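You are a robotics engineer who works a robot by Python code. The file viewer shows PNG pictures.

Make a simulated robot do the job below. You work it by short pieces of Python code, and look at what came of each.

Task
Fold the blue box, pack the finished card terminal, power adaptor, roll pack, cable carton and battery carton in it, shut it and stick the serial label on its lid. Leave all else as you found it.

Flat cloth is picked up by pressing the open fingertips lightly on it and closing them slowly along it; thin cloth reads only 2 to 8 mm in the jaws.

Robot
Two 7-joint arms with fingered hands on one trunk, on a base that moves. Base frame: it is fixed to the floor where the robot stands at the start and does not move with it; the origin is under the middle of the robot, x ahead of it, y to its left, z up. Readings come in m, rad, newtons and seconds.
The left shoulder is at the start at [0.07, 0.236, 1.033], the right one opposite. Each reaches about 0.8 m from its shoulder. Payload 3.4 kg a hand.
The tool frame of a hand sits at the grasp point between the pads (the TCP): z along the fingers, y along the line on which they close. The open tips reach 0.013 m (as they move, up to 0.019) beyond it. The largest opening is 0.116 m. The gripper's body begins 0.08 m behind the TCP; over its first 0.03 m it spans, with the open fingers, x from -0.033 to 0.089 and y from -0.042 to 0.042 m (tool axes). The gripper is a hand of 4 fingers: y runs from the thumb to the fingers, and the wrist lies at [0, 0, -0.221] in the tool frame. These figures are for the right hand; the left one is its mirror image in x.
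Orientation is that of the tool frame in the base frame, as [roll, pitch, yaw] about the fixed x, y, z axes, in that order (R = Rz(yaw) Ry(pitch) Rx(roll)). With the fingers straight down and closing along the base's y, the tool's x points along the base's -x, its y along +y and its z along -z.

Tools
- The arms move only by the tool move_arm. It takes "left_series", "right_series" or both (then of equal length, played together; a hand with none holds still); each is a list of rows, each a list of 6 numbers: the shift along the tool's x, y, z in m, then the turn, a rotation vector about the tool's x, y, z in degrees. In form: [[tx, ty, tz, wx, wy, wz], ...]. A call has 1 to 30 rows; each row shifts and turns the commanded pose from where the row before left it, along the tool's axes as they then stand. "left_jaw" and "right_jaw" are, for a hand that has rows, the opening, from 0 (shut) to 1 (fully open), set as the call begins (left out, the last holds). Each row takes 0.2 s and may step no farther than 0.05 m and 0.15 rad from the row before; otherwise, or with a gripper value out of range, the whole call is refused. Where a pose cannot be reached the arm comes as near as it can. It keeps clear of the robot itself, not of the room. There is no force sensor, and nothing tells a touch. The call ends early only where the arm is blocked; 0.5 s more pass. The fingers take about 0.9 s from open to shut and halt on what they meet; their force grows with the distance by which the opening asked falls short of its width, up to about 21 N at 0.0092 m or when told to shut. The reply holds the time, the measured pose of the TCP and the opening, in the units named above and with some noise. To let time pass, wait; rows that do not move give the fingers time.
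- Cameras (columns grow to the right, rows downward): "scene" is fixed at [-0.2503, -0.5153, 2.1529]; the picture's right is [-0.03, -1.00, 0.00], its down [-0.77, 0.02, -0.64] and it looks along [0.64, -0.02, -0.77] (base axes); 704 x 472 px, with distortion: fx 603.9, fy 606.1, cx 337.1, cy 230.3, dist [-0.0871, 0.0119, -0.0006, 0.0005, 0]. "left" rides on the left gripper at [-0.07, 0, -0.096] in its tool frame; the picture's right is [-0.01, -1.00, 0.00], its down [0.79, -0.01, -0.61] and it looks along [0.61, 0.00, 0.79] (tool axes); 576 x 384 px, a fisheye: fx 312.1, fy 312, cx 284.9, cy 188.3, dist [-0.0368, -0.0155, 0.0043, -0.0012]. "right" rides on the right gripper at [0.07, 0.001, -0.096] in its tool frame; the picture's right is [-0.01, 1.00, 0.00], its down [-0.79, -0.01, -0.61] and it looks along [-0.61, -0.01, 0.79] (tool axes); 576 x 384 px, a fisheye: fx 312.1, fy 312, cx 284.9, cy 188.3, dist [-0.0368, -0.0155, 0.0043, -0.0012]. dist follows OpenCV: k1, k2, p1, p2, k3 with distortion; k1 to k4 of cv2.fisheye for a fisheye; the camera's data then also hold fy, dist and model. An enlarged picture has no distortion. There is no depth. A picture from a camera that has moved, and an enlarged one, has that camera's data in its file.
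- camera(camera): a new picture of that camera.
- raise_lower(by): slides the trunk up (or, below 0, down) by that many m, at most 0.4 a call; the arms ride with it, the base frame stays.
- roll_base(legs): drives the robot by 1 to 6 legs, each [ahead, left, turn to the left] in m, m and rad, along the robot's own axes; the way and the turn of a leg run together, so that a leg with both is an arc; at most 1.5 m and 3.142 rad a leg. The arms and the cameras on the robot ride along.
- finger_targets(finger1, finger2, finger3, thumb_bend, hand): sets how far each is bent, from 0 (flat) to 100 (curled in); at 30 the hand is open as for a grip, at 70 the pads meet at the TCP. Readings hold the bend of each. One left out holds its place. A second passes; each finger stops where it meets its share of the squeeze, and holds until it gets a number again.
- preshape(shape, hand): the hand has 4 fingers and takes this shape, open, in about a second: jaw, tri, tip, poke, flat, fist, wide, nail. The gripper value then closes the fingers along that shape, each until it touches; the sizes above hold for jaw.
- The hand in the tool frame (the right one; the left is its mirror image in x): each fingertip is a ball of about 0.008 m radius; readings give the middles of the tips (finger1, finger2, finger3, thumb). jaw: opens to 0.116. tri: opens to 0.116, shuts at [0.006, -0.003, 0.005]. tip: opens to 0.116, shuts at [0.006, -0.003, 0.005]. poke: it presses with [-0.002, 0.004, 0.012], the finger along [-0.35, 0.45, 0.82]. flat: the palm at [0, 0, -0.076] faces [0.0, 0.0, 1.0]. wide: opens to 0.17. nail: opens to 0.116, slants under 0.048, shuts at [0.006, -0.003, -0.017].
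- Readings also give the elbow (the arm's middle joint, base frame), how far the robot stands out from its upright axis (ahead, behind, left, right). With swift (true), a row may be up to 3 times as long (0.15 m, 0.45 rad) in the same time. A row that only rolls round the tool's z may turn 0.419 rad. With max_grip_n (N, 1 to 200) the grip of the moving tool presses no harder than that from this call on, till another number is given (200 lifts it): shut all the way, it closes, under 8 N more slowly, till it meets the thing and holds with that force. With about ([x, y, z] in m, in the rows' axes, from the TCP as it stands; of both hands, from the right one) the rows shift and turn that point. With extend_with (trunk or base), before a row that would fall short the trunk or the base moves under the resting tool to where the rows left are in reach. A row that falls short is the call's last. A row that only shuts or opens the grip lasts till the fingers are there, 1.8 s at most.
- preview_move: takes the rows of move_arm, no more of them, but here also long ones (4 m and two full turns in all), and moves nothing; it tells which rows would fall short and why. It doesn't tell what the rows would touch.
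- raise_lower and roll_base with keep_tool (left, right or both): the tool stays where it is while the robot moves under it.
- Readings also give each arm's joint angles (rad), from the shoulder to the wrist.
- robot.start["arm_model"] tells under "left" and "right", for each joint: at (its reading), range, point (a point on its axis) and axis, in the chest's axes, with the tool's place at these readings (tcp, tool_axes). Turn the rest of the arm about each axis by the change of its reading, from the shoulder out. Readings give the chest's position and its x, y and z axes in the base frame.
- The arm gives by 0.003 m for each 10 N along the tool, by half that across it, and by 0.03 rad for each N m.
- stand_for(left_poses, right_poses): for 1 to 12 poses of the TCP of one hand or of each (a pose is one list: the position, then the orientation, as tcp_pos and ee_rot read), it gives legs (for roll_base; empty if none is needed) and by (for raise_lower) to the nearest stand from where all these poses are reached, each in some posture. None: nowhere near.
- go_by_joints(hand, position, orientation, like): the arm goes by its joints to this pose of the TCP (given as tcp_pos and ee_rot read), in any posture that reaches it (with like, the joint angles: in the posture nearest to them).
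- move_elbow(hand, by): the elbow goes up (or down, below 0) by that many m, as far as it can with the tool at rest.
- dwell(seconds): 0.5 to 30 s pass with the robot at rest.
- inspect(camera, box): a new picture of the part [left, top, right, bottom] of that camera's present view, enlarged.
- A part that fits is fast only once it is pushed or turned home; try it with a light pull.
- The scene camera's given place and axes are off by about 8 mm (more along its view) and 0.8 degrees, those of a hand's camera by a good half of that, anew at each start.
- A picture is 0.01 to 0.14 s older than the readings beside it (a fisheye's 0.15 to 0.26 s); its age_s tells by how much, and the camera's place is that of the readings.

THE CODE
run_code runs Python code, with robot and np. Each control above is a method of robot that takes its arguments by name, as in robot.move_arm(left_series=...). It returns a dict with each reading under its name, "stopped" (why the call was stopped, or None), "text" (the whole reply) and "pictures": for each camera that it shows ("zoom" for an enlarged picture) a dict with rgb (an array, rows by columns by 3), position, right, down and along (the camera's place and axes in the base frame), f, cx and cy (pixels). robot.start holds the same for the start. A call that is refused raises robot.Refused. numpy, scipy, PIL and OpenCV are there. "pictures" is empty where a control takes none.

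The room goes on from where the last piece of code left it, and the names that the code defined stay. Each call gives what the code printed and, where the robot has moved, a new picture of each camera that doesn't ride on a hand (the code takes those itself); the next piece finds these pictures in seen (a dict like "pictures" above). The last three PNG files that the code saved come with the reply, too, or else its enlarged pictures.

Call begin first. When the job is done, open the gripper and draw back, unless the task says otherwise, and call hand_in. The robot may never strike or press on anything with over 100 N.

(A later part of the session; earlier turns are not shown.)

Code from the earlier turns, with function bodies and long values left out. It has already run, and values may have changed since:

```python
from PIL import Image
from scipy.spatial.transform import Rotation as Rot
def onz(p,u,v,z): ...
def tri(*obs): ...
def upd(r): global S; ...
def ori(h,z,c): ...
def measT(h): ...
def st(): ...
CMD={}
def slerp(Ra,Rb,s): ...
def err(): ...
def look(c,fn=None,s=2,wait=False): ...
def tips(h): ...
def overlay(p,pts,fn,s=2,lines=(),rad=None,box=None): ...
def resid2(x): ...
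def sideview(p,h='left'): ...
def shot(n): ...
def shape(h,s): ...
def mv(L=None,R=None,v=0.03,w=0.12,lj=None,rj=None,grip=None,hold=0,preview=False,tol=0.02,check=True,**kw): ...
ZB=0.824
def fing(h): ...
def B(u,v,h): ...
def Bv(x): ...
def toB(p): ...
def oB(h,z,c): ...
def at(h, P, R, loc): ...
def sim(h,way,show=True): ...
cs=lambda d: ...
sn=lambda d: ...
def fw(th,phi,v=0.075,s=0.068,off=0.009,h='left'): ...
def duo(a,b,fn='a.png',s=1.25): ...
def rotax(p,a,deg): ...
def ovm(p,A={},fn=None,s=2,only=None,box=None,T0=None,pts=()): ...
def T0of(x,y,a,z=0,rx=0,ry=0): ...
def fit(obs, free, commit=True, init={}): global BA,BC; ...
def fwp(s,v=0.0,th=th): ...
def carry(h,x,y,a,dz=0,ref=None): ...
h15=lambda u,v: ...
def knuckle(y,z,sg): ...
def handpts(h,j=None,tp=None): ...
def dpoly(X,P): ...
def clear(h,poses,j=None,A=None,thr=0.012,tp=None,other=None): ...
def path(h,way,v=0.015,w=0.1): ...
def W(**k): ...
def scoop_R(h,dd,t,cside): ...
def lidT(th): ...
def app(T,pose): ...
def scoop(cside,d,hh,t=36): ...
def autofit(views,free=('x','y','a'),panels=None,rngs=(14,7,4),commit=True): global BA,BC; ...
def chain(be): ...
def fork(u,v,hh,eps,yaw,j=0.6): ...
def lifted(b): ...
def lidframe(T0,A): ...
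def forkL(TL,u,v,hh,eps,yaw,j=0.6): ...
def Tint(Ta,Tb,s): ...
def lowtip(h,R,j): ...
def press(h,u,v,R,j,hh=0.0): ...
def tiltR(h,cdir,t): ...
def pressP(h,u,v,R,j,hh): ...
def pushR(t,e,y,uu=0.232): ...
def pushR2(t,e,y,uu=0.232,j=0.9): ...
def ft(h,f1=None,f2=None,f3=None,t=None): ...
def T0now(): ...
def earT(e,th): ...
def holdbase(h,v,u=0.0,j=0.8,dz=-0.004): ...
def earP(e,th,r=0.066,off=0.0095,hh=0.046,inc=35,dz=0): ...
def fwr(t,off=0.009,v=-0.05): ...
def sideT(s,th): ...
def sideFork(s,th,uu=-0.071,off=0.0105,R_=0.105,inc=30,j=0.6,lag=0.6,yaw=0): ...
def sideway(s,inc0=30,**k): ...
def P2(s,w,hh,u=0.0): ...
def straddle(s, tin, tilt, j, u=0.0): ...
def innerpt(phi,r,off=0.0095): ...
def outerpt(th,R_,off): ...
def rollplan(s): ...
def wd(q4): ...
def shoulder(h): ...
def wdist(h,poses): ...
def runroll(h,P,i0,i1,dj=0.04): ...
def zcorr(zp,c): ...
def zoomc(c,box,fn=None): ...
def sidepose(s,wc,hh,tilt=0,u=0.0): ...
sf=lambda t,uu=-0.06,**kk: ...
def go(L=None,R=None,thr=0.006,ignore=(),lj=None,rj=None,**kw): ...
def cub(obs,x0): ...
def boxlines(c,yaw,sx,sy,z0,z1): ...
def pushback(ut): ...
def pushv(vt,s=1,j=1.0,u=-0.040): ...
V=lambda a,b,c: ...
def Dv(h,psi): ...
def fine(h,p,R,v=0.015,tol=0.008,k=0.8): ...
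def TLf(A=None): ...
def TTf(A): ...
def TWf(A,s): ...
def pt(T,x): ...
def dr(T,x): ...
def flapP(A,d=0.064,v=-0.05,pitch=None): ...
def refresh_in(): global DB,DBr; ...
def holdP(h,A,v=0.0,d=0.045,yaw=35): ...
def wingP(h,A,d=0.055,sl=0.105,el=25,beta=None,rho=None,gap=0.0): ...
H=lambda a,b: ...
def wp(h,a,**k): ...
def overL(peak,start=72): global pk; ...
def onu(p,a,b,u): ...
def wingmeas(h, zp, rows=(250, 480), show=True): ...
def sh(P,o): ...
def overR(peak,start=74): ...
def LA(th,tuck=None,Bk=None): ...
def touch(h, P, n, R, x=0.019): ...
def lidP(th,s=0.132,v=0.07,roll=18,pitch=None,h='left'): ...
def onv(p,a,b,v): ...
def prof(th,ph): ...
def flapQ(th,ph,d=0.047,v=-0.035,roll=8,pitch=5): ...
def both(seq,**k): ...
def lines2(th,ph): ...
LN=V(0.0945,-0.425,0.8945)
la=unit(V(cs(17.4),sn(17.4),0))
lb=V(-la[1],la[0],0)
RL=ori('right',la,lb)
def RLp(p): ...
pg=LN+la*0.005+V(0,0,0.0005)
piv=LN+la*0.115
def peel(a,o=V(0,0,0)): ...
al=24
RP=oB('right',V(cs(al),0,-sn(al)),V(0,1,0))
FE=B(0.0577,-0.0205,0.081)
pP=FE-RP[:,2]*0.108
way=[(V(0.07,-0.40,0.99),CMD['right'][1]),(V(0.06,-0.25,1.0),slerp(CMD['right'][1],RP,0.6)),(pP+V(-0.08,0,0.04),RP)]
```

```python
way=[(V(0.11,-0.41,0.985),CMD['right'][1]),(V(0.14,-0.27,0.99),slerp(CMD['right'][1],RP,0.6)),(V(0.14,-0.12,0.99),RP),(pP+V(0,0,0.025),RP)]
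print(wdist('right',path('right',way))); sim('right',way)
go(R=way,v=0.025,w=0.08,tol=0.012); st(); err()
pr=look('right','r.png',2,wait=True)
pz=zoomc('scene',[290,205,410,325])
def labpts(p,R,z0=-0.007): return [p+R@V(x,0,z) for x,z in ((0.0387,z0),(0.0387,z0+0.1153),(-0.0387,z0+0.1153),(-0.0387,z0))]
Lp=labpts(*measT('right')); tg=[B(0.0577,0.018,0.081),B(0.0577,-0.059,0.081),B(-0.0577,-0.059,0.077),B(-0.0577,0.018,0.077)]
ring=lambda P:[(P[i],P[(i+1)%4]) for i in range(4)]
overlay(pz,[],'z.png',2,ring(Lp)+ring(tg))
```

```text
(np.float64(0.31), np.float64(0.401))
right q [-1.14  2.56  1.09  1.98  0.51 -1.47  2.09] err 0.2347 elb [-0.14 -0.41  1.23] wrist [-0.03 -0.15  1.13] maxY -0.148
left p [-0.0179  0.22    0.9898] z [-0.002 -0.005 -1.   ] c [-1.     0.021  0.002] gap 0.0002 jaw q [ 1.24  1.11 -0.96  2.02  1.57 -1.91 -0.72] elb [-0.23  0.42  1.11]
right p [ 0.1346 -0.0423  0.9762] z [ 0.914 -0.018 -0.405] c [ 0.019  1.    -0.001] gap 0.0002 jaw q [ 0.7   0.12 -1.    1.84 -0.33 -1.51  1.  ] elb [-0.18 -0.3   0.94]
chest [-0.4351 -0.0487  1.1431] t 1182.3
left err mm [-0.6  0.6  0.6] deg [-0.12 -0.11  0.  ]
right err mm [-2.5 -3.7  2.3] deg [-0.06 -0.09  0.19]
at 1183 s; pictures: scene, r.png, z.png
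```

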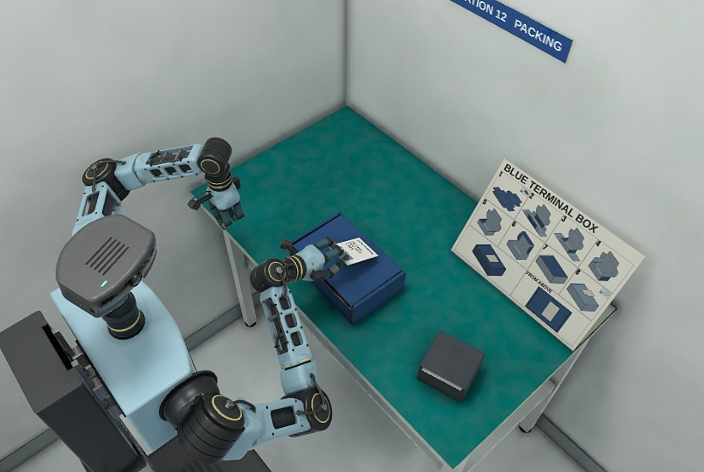

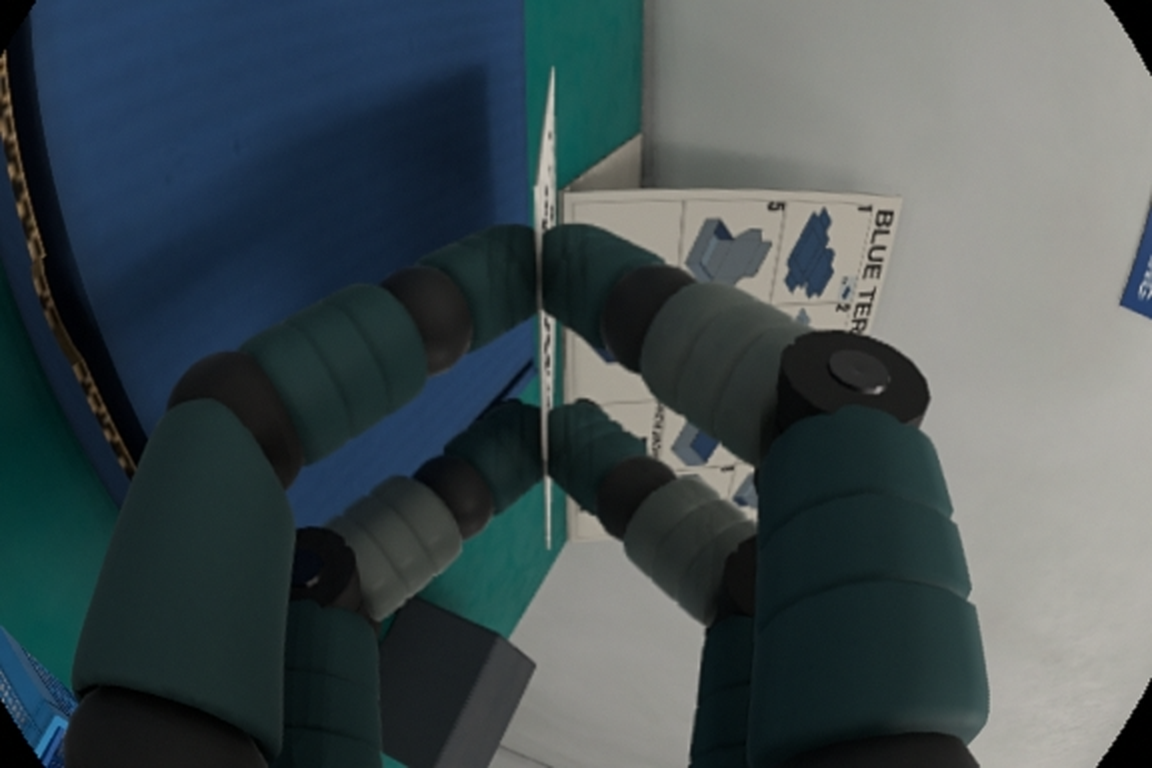

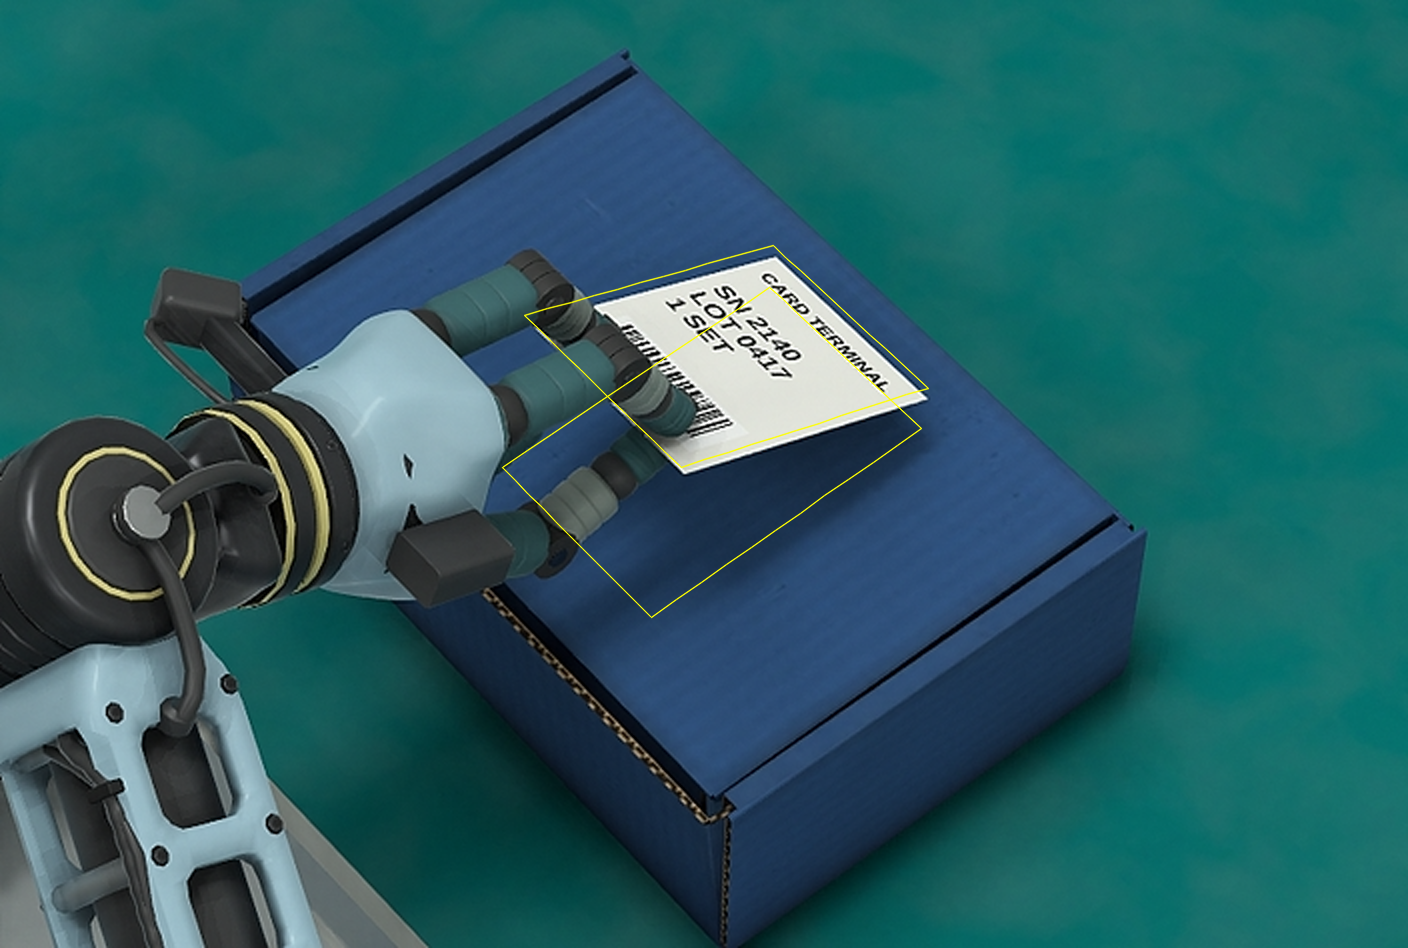

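```python
cc=[onz(pz,*H(*q),ZB+0.081) for q in ((626,50),(1147,531),(733,815))]
print([toB(c) for c in cc], toB((cc[0]+cc[2])/2))
oR=V(0.002,0.004,-0.002)
mv(R=[(pP+oR+V(0,0,0.008),RP)],v=0.006,tol=0.01); err()
def pinR(pitch=28,head=-50): 
    hd=Bv(V(cs(head),sn(head),0)); return ori('left',hd*sn(pitch)+V(0,0,-cs(pitch)),-hd)
RN=pinR()
def pinP(u,v,h,R=None):
    R=RN if R is None else R
    return at('left',B(u,v,h+0.008),R,(0.019,0,0.004))
pin=pinP(0.048,-0.0205,0.0855)
way=[(V(0.10,0.20,1.02),CMD['left'][1]),(V(0.20,0.10,1.0),RN),(pin[0]+V(0.0,0.015,0.045),RN)]
print(wdist('left',path('left',way+[pin]))); sim('left',way+[pin]); clear('left',path('left',way+[pin]),j=0,thr=0.05,other=(*CMD['right'],0.0))
go(L=way,v=0.03,lj=0.0,tol=0.012); err()
pl=look('left',wait=True); pz=zoomc('scene',[290,205,410,325])
Lp=labpts(*measT('right'))
overlay(pz,[],'z.png',2,ring(Lp)+ring(tg)); overlay(pl,[],'l.png',2,ring(Lp)+ring(tg))
```

```text
[array([0.0879, 0.1314, 0.081 ]), array([ 0.0869, -0.1366,  0.081 ]), array([-0.0871, -0.1346,  0.081 ])] [ 0.0004 -0.0016  0.081 ]
left err mm [-0.5  0.7  0.6] deg [-0.12 -0.11  0.  ]
right err mm [-0.3  0.2  2.5] deg [-0.06 -0.09  0.19]
(np.float64(0.371), np.float64(0.561))
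left q [ 1.46  0.08 -1.36  0.71  1.48 -1.15 -1.87] err 0.0001 elb [-0.09  0.18  1.12] wrist [0.17 0.03 1.13] maxY 0.41
left near: {'OTHER': (0.0193, 'prox0', 32), 'lid': (0.0042, 'tip3', 32), 'Bk': (0.0229, 'tip2', 32)}
left err mm [-1.2 -1.2  0.3] deg [ 0.04 -0.07 -0.02]
right err mm [-1.1 -0.3  1.5] deg [-0.06 -0.09  0.19]
at 1190 s; pictures: scene, z.png, l.png
```

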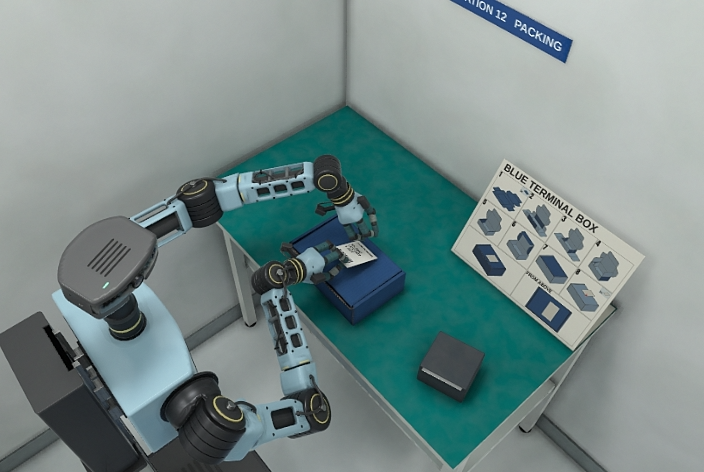

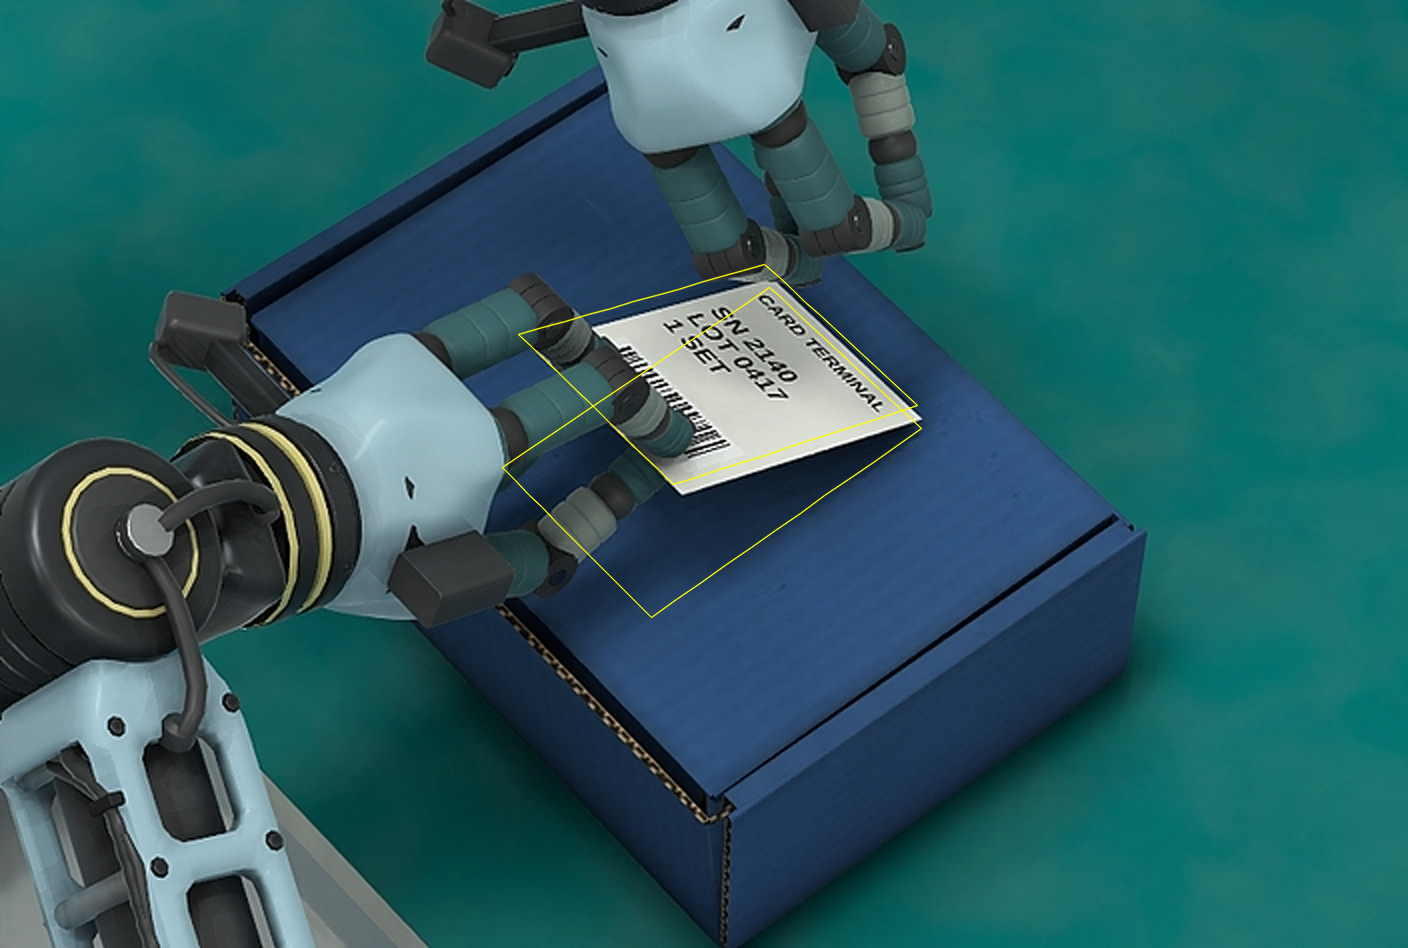

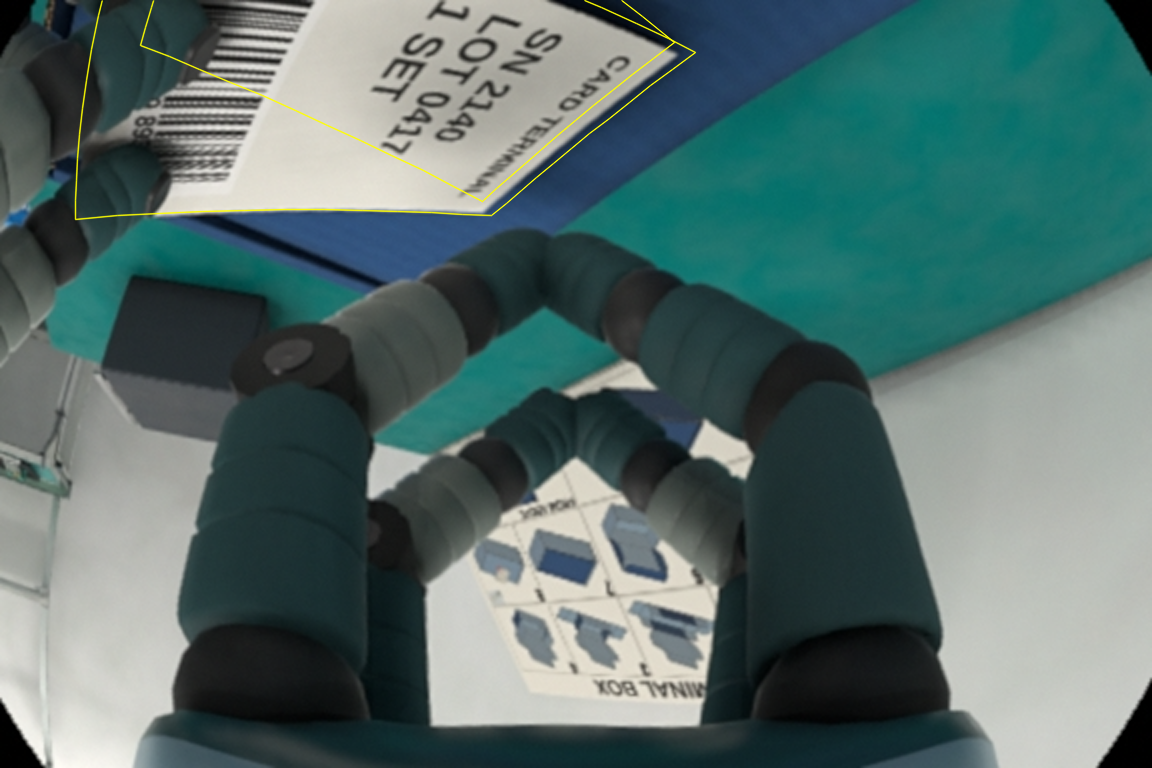

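```python
for a,b in (((769,279),(678,52)),((922,418),(486,211))):
    X,e=tri((pz,*H(*a)),(pl,*H(*b))); print(toB(X),e)
c0=CMD['right'][0].copy()
mv(R=[(c0+V(0.001,0.0,-0.005),RP)],v=0.002,tol=0.008); err()
upd(robot.dwell(seconds=0.5))
za=zoomc('right',[220,0,330,110]); 
mv(R=[(c0+V(0.001,0.0,-0.0075),RP)],v=0.002,tol=0.008); err()
upd(robot.dwell(seconds=0.5))
zb=zoomc('right',[220,0,330,110]); 
Image.fromarray(np.hstack([za['rgb'],zb['rgb']])).save('r.png')
pl=look('left'); overlay(pl,[],'l.png',2,ring(tg))
```

```text
[0.0577 0.0182 0.0853] [0.0002, 0.0002]
[ 0.0588 -0.0582  0.085 ] [0.0001, 0.0001]
left err mm [-1.2 -1.2  0.2] deg [ 0.2  -0.01  0.  ]
right err mm [-0.5 -1.8 -0.7] deg [-0.06 -0.09  0.19]
left err mm [-1.2 -1.   0.2] deg [ 0.2  -0.01  0.  ]
right err mm [-0.2 -1.4  1.3] deg [-0.06 -0.09  0.19]
at 1193 s; pictures: scene, r.png, l.png
```

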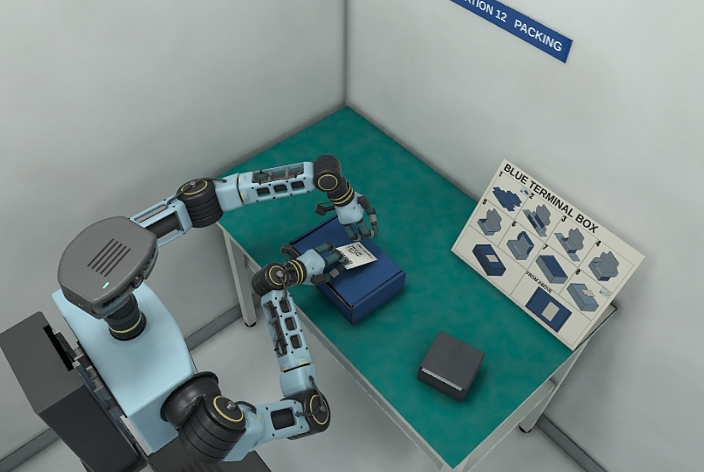

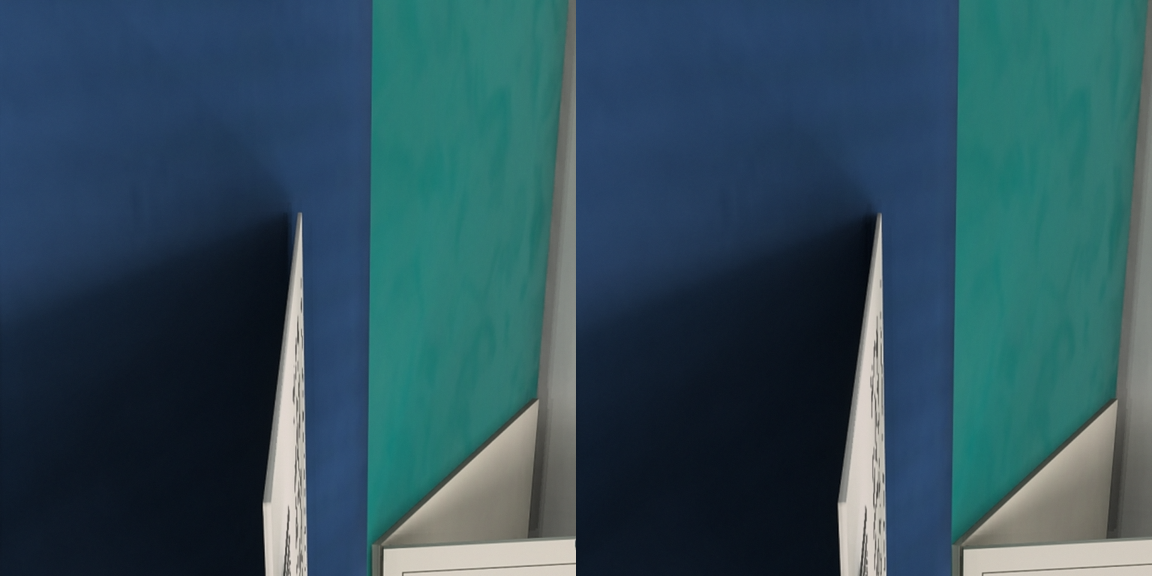

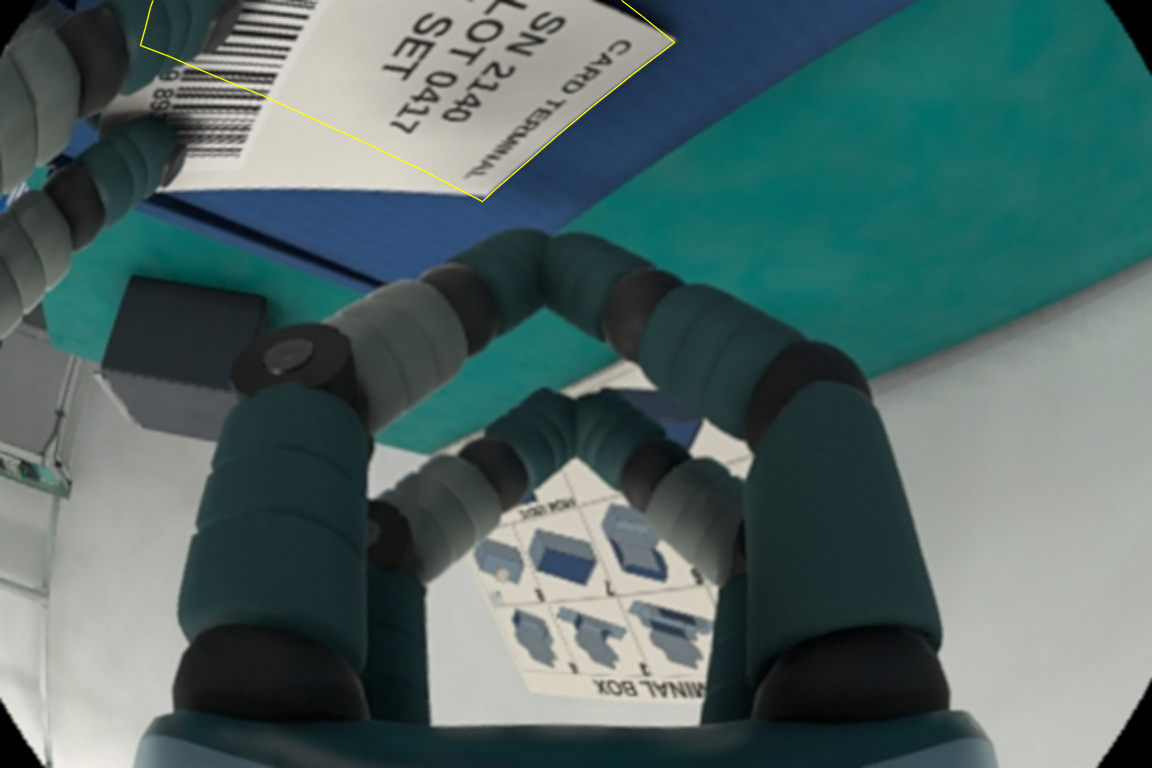

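```python
pin=pinP(0.0555,-0.0205,0.0862)
clear('left',[pin],j=0,thr=0.05,other=(*CMD['right'],0.12))
fine('left',pin[0]+V(0,0,0.015),RN,v=0.01)
fine('left',pin[0]+V(0,0,0.005),RN,v=0.005)
print([toB(x) for x in tips('left')])
for dz in (0.003,0.002,0.0015,0.0015):
    c0=CMD['left'][0].copy()
    mv(L=[(c0+V(0,0,-dz),RN)],v=0.004,tol=0.008)
    print('err',((measT('left')[0]-CMD['left'][0])*1000).round(1),[toB(x).round(4) for x in np.array(tips('left'))[[0,3]]])
pl=look('left','l.png',2,wait=True); zb=zoomc('right',[200,0,360,160],'r.png'); pz=zoomc('scene',[320,220,400,300],'z.png')
```

```text
left near: {'Bk': (0.0183, 'tip3', 0), 'lid': (0.0047, 'tip3', 0), 'OTHER': (0.023, 'prox0', 0)}
left miss mm [ 2.8 -2.2  0.4] box [ 0.0679 -0.0341  0.1221]
left miss mm [-1.1  1.2  1.4] box [ 0.0639 -0.0308  0.1131]
[array([ 0.0498, -0.0246,  0.0994]), array([ 0.0741, -0.0456,  0.119 ]), array([ 0.0818, -0.0386,  0.1198]), array([ 0.0554, -0.017 ,  0.1013])]
err [-0.4 -1.8  1.5] [array([ 0.049 , -0.0251,  0.0959]), array([ 0.0546, -0.0175,  0.0978])]
err [ 0.3 -2.7  2.4] [array([ 0.0498, -0.0261,  0.0948]), array([ 0.0554, -0.0185,  0.0967])]
err [ 0.2 -2.   3.4] [array([ 0.0497, -0.0254,  0.0942]), array([ 0.0553, -0.0178,  0.0961])]
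err [-0.6 -1.5  3.7] [array([ 0.0489, -0.025 ,  0.093 ]), array([ 0.0545, -0.0173,  0.0949])]
at 1198 s; pictures: scene, l.png, r.png, z.png
```

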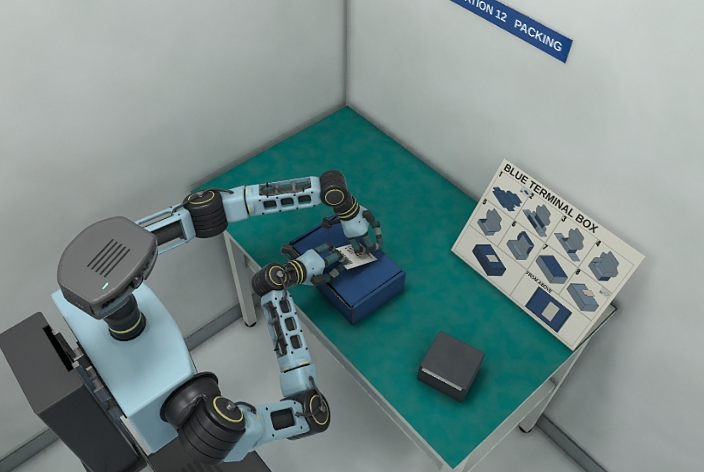

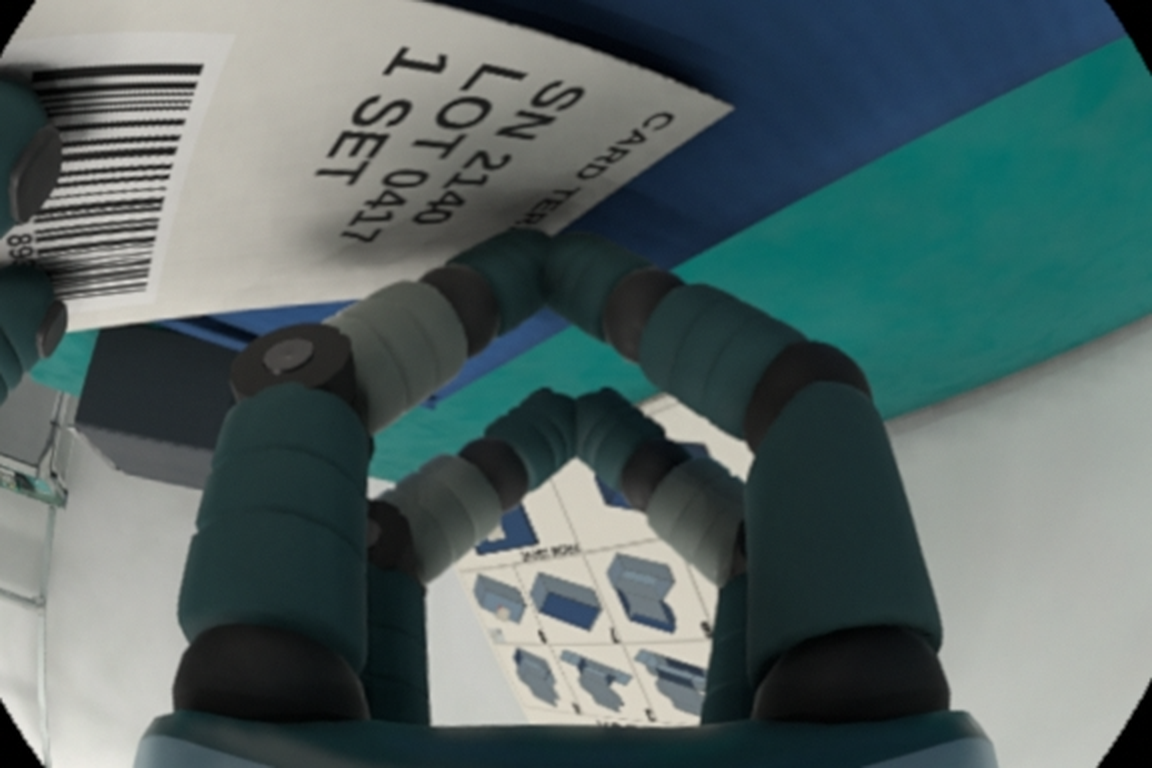

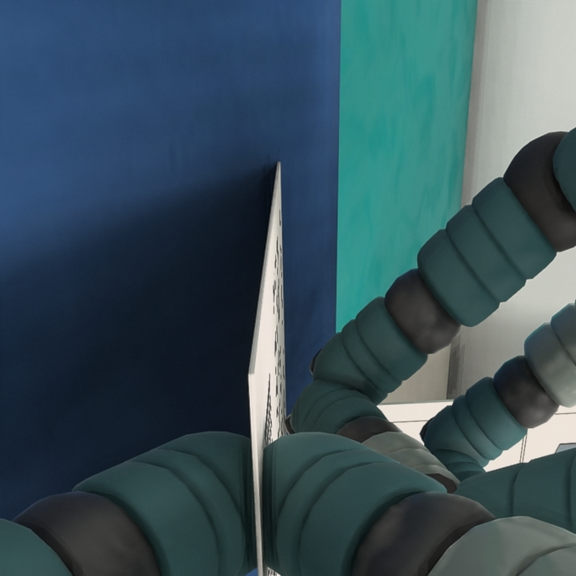

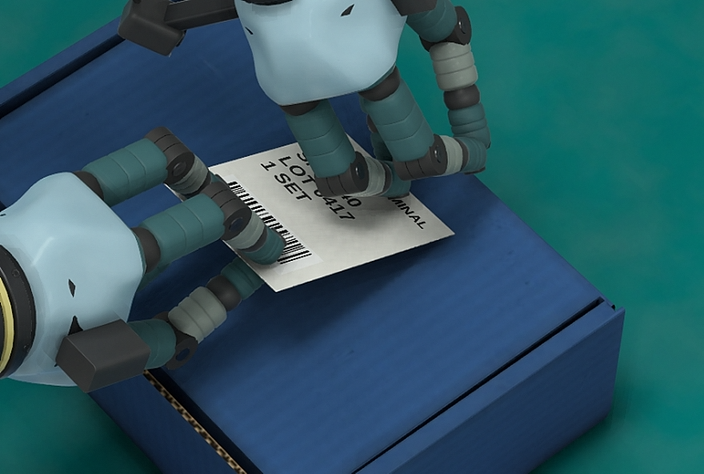

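```python
mv(rj=0.12,hold=4); err()
c0=CMD['left'][0].copy(); mv(L=[(c0+V(0,0,-0.001),RN)],v=0.004,tol=0.009); err()
pa=look('right',wait=True)
c0=CMD['right'][0].copy()
mv(R=[(c0-RP[:,2]*0.012,RP)],v=0.002,tol=0.008)
pb=look('right',wait=True)
mv(R=[(c0-RP[:,2]*0.012+Bv(V(-0.02,0,0.003)),RP)],v=0.002,tol=0.008); err()
pc=look('right',wait=True)
Image.fromarray(np.hstack([x['rgb'][:330,100:440] for x in (pa,pb,pc)])).resize((1530,495)).save('r.png')
pz=zoomc('scene',[290,205,410,325]); overlay(pz,[],'z.png',2,ring(tg))
```

```text
left err mm [-0.5 -1.2  3.7] deg [ 0.08 -0.04  0.09]
right err mm [-2.4 -1.3 -0.1] deg [-0.06 -0.09  0.19]
left err mm [-0.6 -1.4  4.6] deg [ 0.08 -0.04  0.09]
right err mm [-2.6 -1.2  0.1] deg [-0.06 -0.09  0.19]
left err mm [ 0.3 -2.   0.8] deg [ 0.14 -0.12 -0.03]
right err mm [-0.5 -1.1 -0.3] deg [-0.06 -0.09  0.19]
at 1206 s; pictures: scene, r.png, z.png
```

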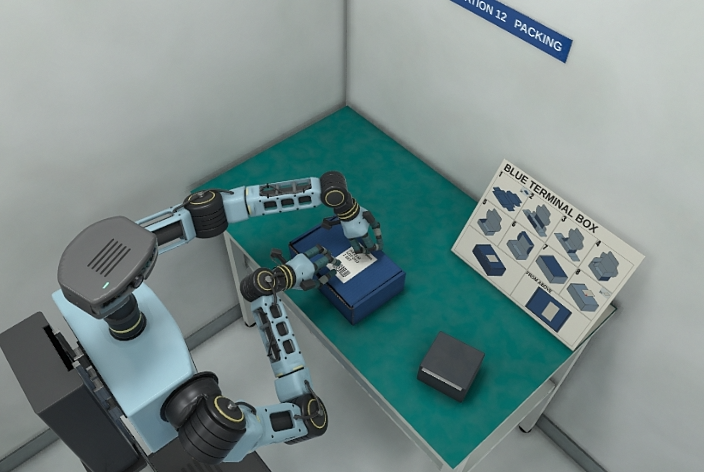

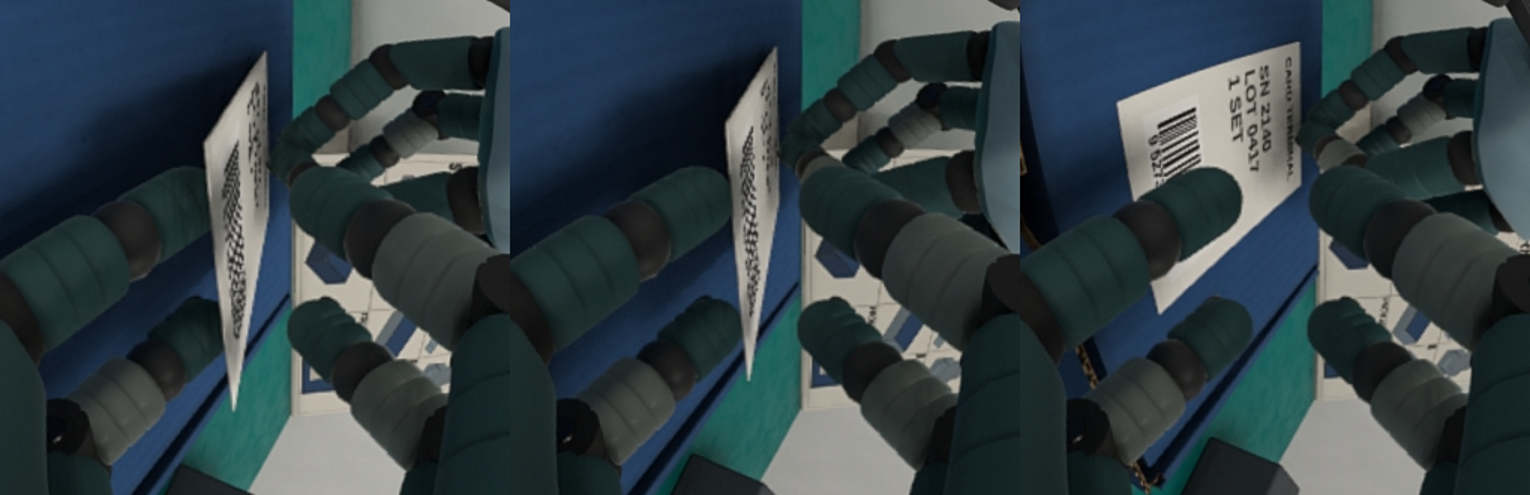

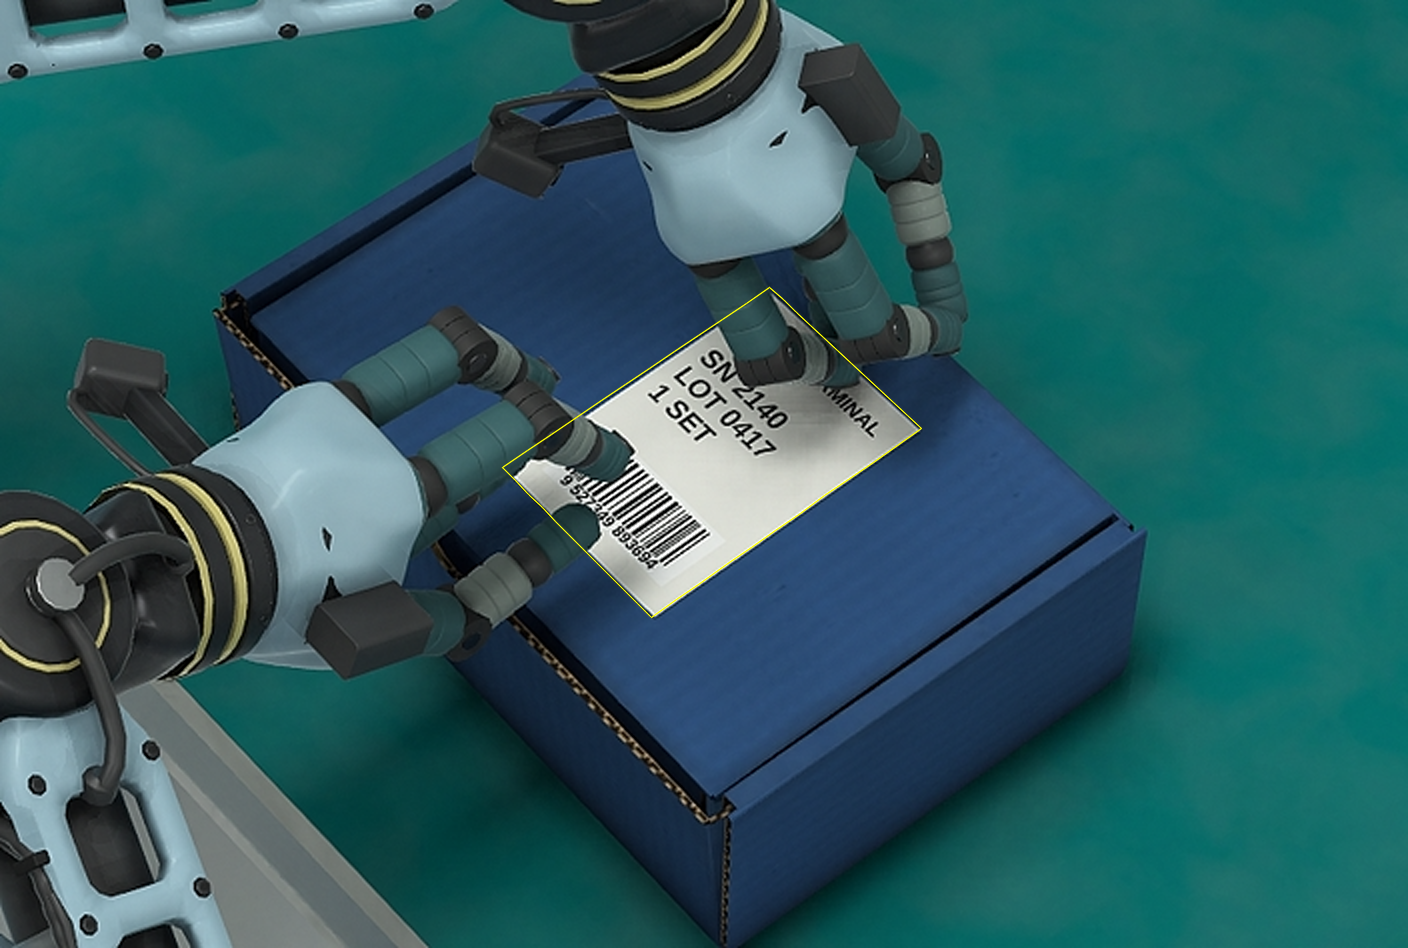

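```python
c0=CMD['right'][0].copy()
mv(R=[(c0+V(-0.03,0,0.02),RP),(V(0.03,-0.08,0.985),RP)],v=0.02)
def lidh(u): return 0.0787+ (u/0.058)*0.0018
def press(u,v,over=0.004,hold=1.0):
    p,R=pinP(u,v,lidh(u))
    c0=CMD['left'][0].copy()
    mv(L=[(V(c0[0],c0[1],max(c0[2],p[2]+0.012)),R)],v=0.006,tol=0.012)
    mv(L=[(p+V(0,0,0.011),R)],v=0.02,tol=0.01); e0=(measT('left')[0]-CMD['left'][0])
    mv(L=[(p+V(0,0,0.002),R),(p+V(0,0,-over),R)],v=0.004,tol=0.011)
    upd(robot.dwell(seconds=hold)); e=(measT('left')[0]-CMD['left'][0])
    print((u,v),'give mm',round((e[2]-e0[2])*1000,1),round(e[2]*1000,1),'tip',toB(tips('left')[0]))
press(0.0,-0.0205)
pz=zoomc('scene',[290,205,410,325]); overlay(pz,[],'z.png',1,ring(tg))
```

```text
(0.0, -0.0205) give mm 3.4 5.7 tip [-0.0067 -0.0269  0.0886]
at 1212 s; pictures: scene, z.png
```

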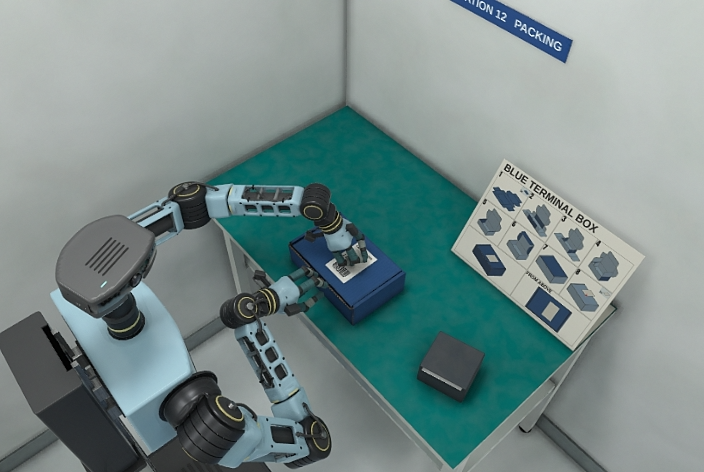

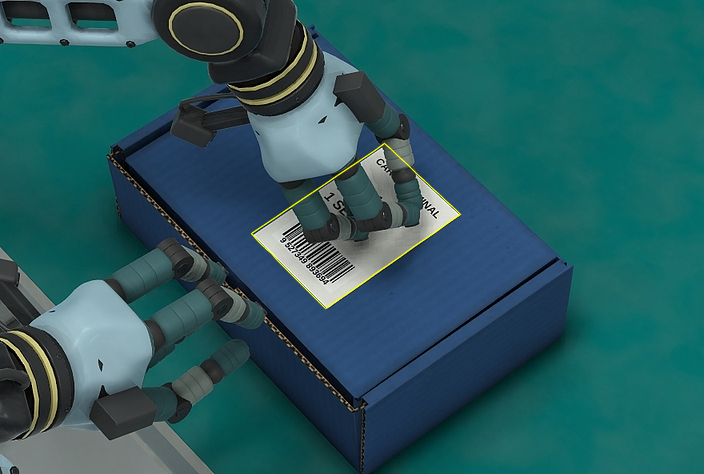

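```python
for u,v in ((-0.044,0.005),(-0.044,-0.0205),(-0.044,-0.046),(0.0,-0.046),(0.044,-0.046),(0.044,-0.0205),(0.044,0.005),(0.0,0.005)):
    press(u+0.005,v+0.005,over=0.0035,hold=0.8)
c0=CMD['left'][0].copy()
mv(L=[(c0+V(0,0,0.02),RN)],v=0.006,tol=0.012)
pz=zoomc('scene',[290,205,410,325]); overlay(pz,[],'z.png',2,ring(tg))
```

```text
(-0.039, 0.01) give mm 4.8 5.3 tip [-0.0461  0.0071  0.0872]
(-0.039, -0.0155) give mm 0.1 5.0 tip [-0.0447 -0.0205  0.0869]
(-0.039, -0.041) give mm 2.3 4.8 tip [-0.0448 -0.0455  0.0867]
(0.005, -0.041) give mm 2.4 5.1 tip [-0.0028 -0.044   0.0884]
(0.048999999999999995, -0.041) give mm -0.2 3.9 tip [ 0.0426 -0.0465  0.0886]
(0.048999999999999995, -0.0155) give mm 2.8 4.1 tip [ 0.0423 -0.0217  0.0888]
(0.048999999999999995, 0.01) give mm 2.3 4.8 tip [0.0402 0.0069 0.0895]
(0.005, 0.01) give mm 4.5 6.4 tip [-0.0028  0.0071  0.0897]
at 1247 s; pictures: scene, z.png
```

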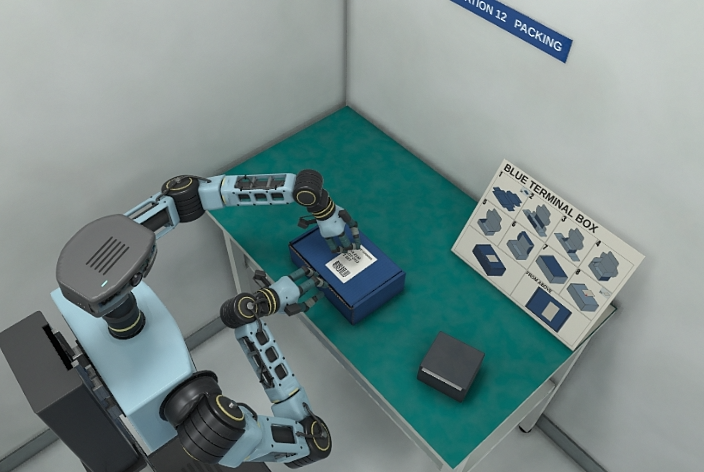

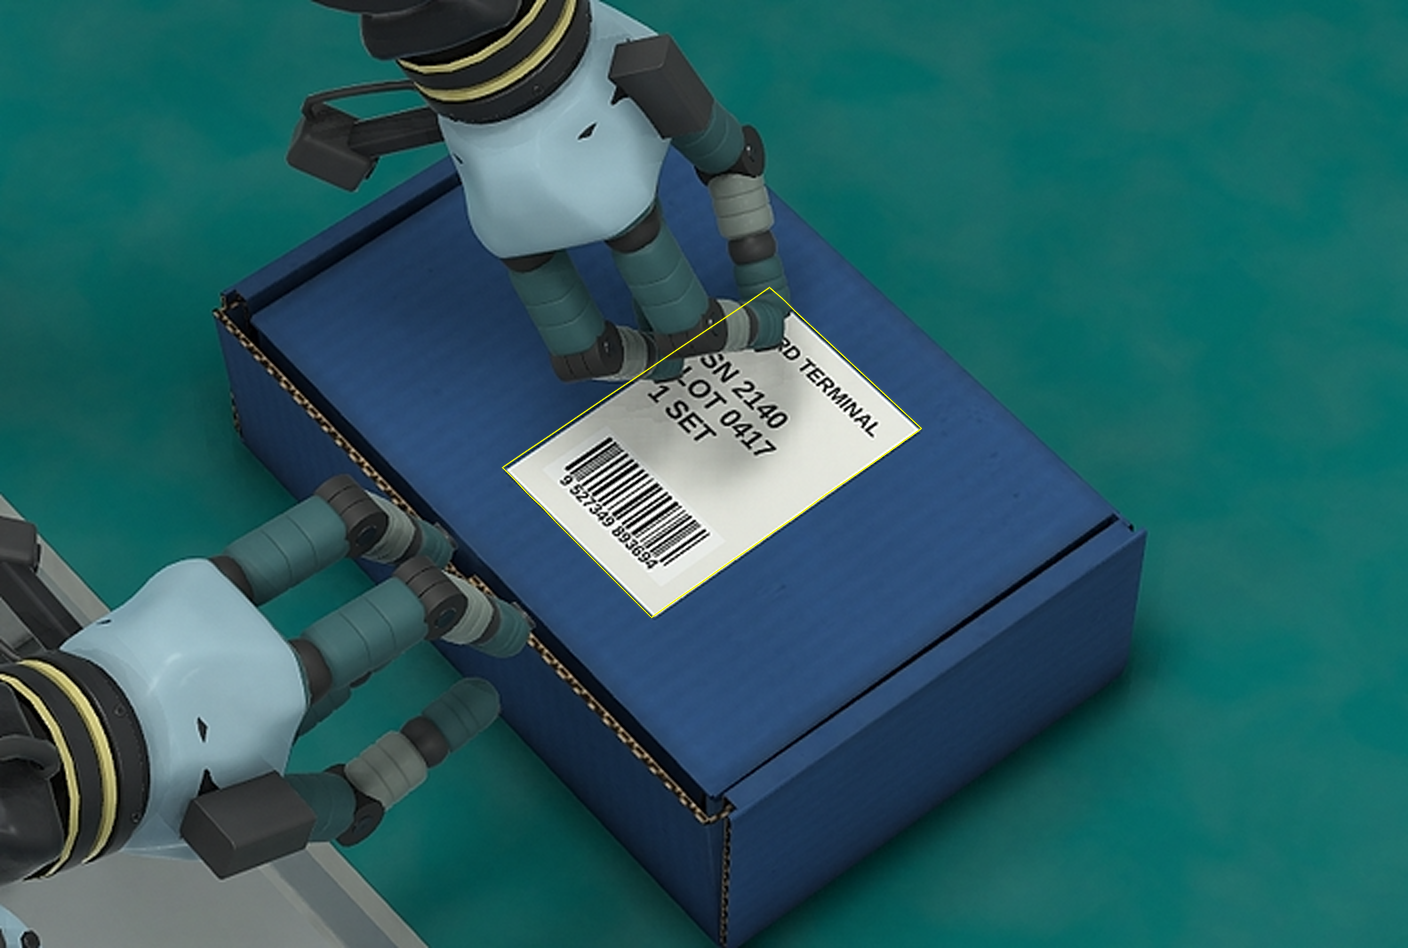

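```python
press(-0.035,-0.0155,over=0.0005,hold=0.5)
c0=CMD['left'][0].copy()
mv(L=[(c0+Bv(V(0.008,0,0.0003)),RN)],v=0.002,tol=0.011); err()
pz1=zoomc('scene',[290,205,410,325])
def labcorner(p):
    im=p['rgb'].astype(int); m=(im.min(2)>170)&(abs(im[...,0]-im[...,2])<25); m[:,:240]=False; m[:190]=False; m[330:]=False
    ys,xs=np.where(m); i=ys.argmax(); j=xs.argmax(); return (xs[i],ys[i]),(xs[j],ys[j])
print(labcorner(pz),labcorner(pz1))
overlay(pz1,[],'z.png',2,ring(tg))
```

```text
(-0.035, -0.0155) give mm 0.8 3.2 tip [-0.043  -0.0184  0.0883]
left err mm [-2.9  2.4  2.4] deg [ 0.08 -0.04 -0.02]
right err mm [ 0.3 -1.3  0.4] deg [-0.06 -0.09  0.19]
((np.int64(326), np.int64(307)), (np.int64(458), np.int64(214))) ((np.int64(326), np.int64(307)), (np.int64(458), np.int64(214)))
at 1251 s; pictures: scene, z.png
```

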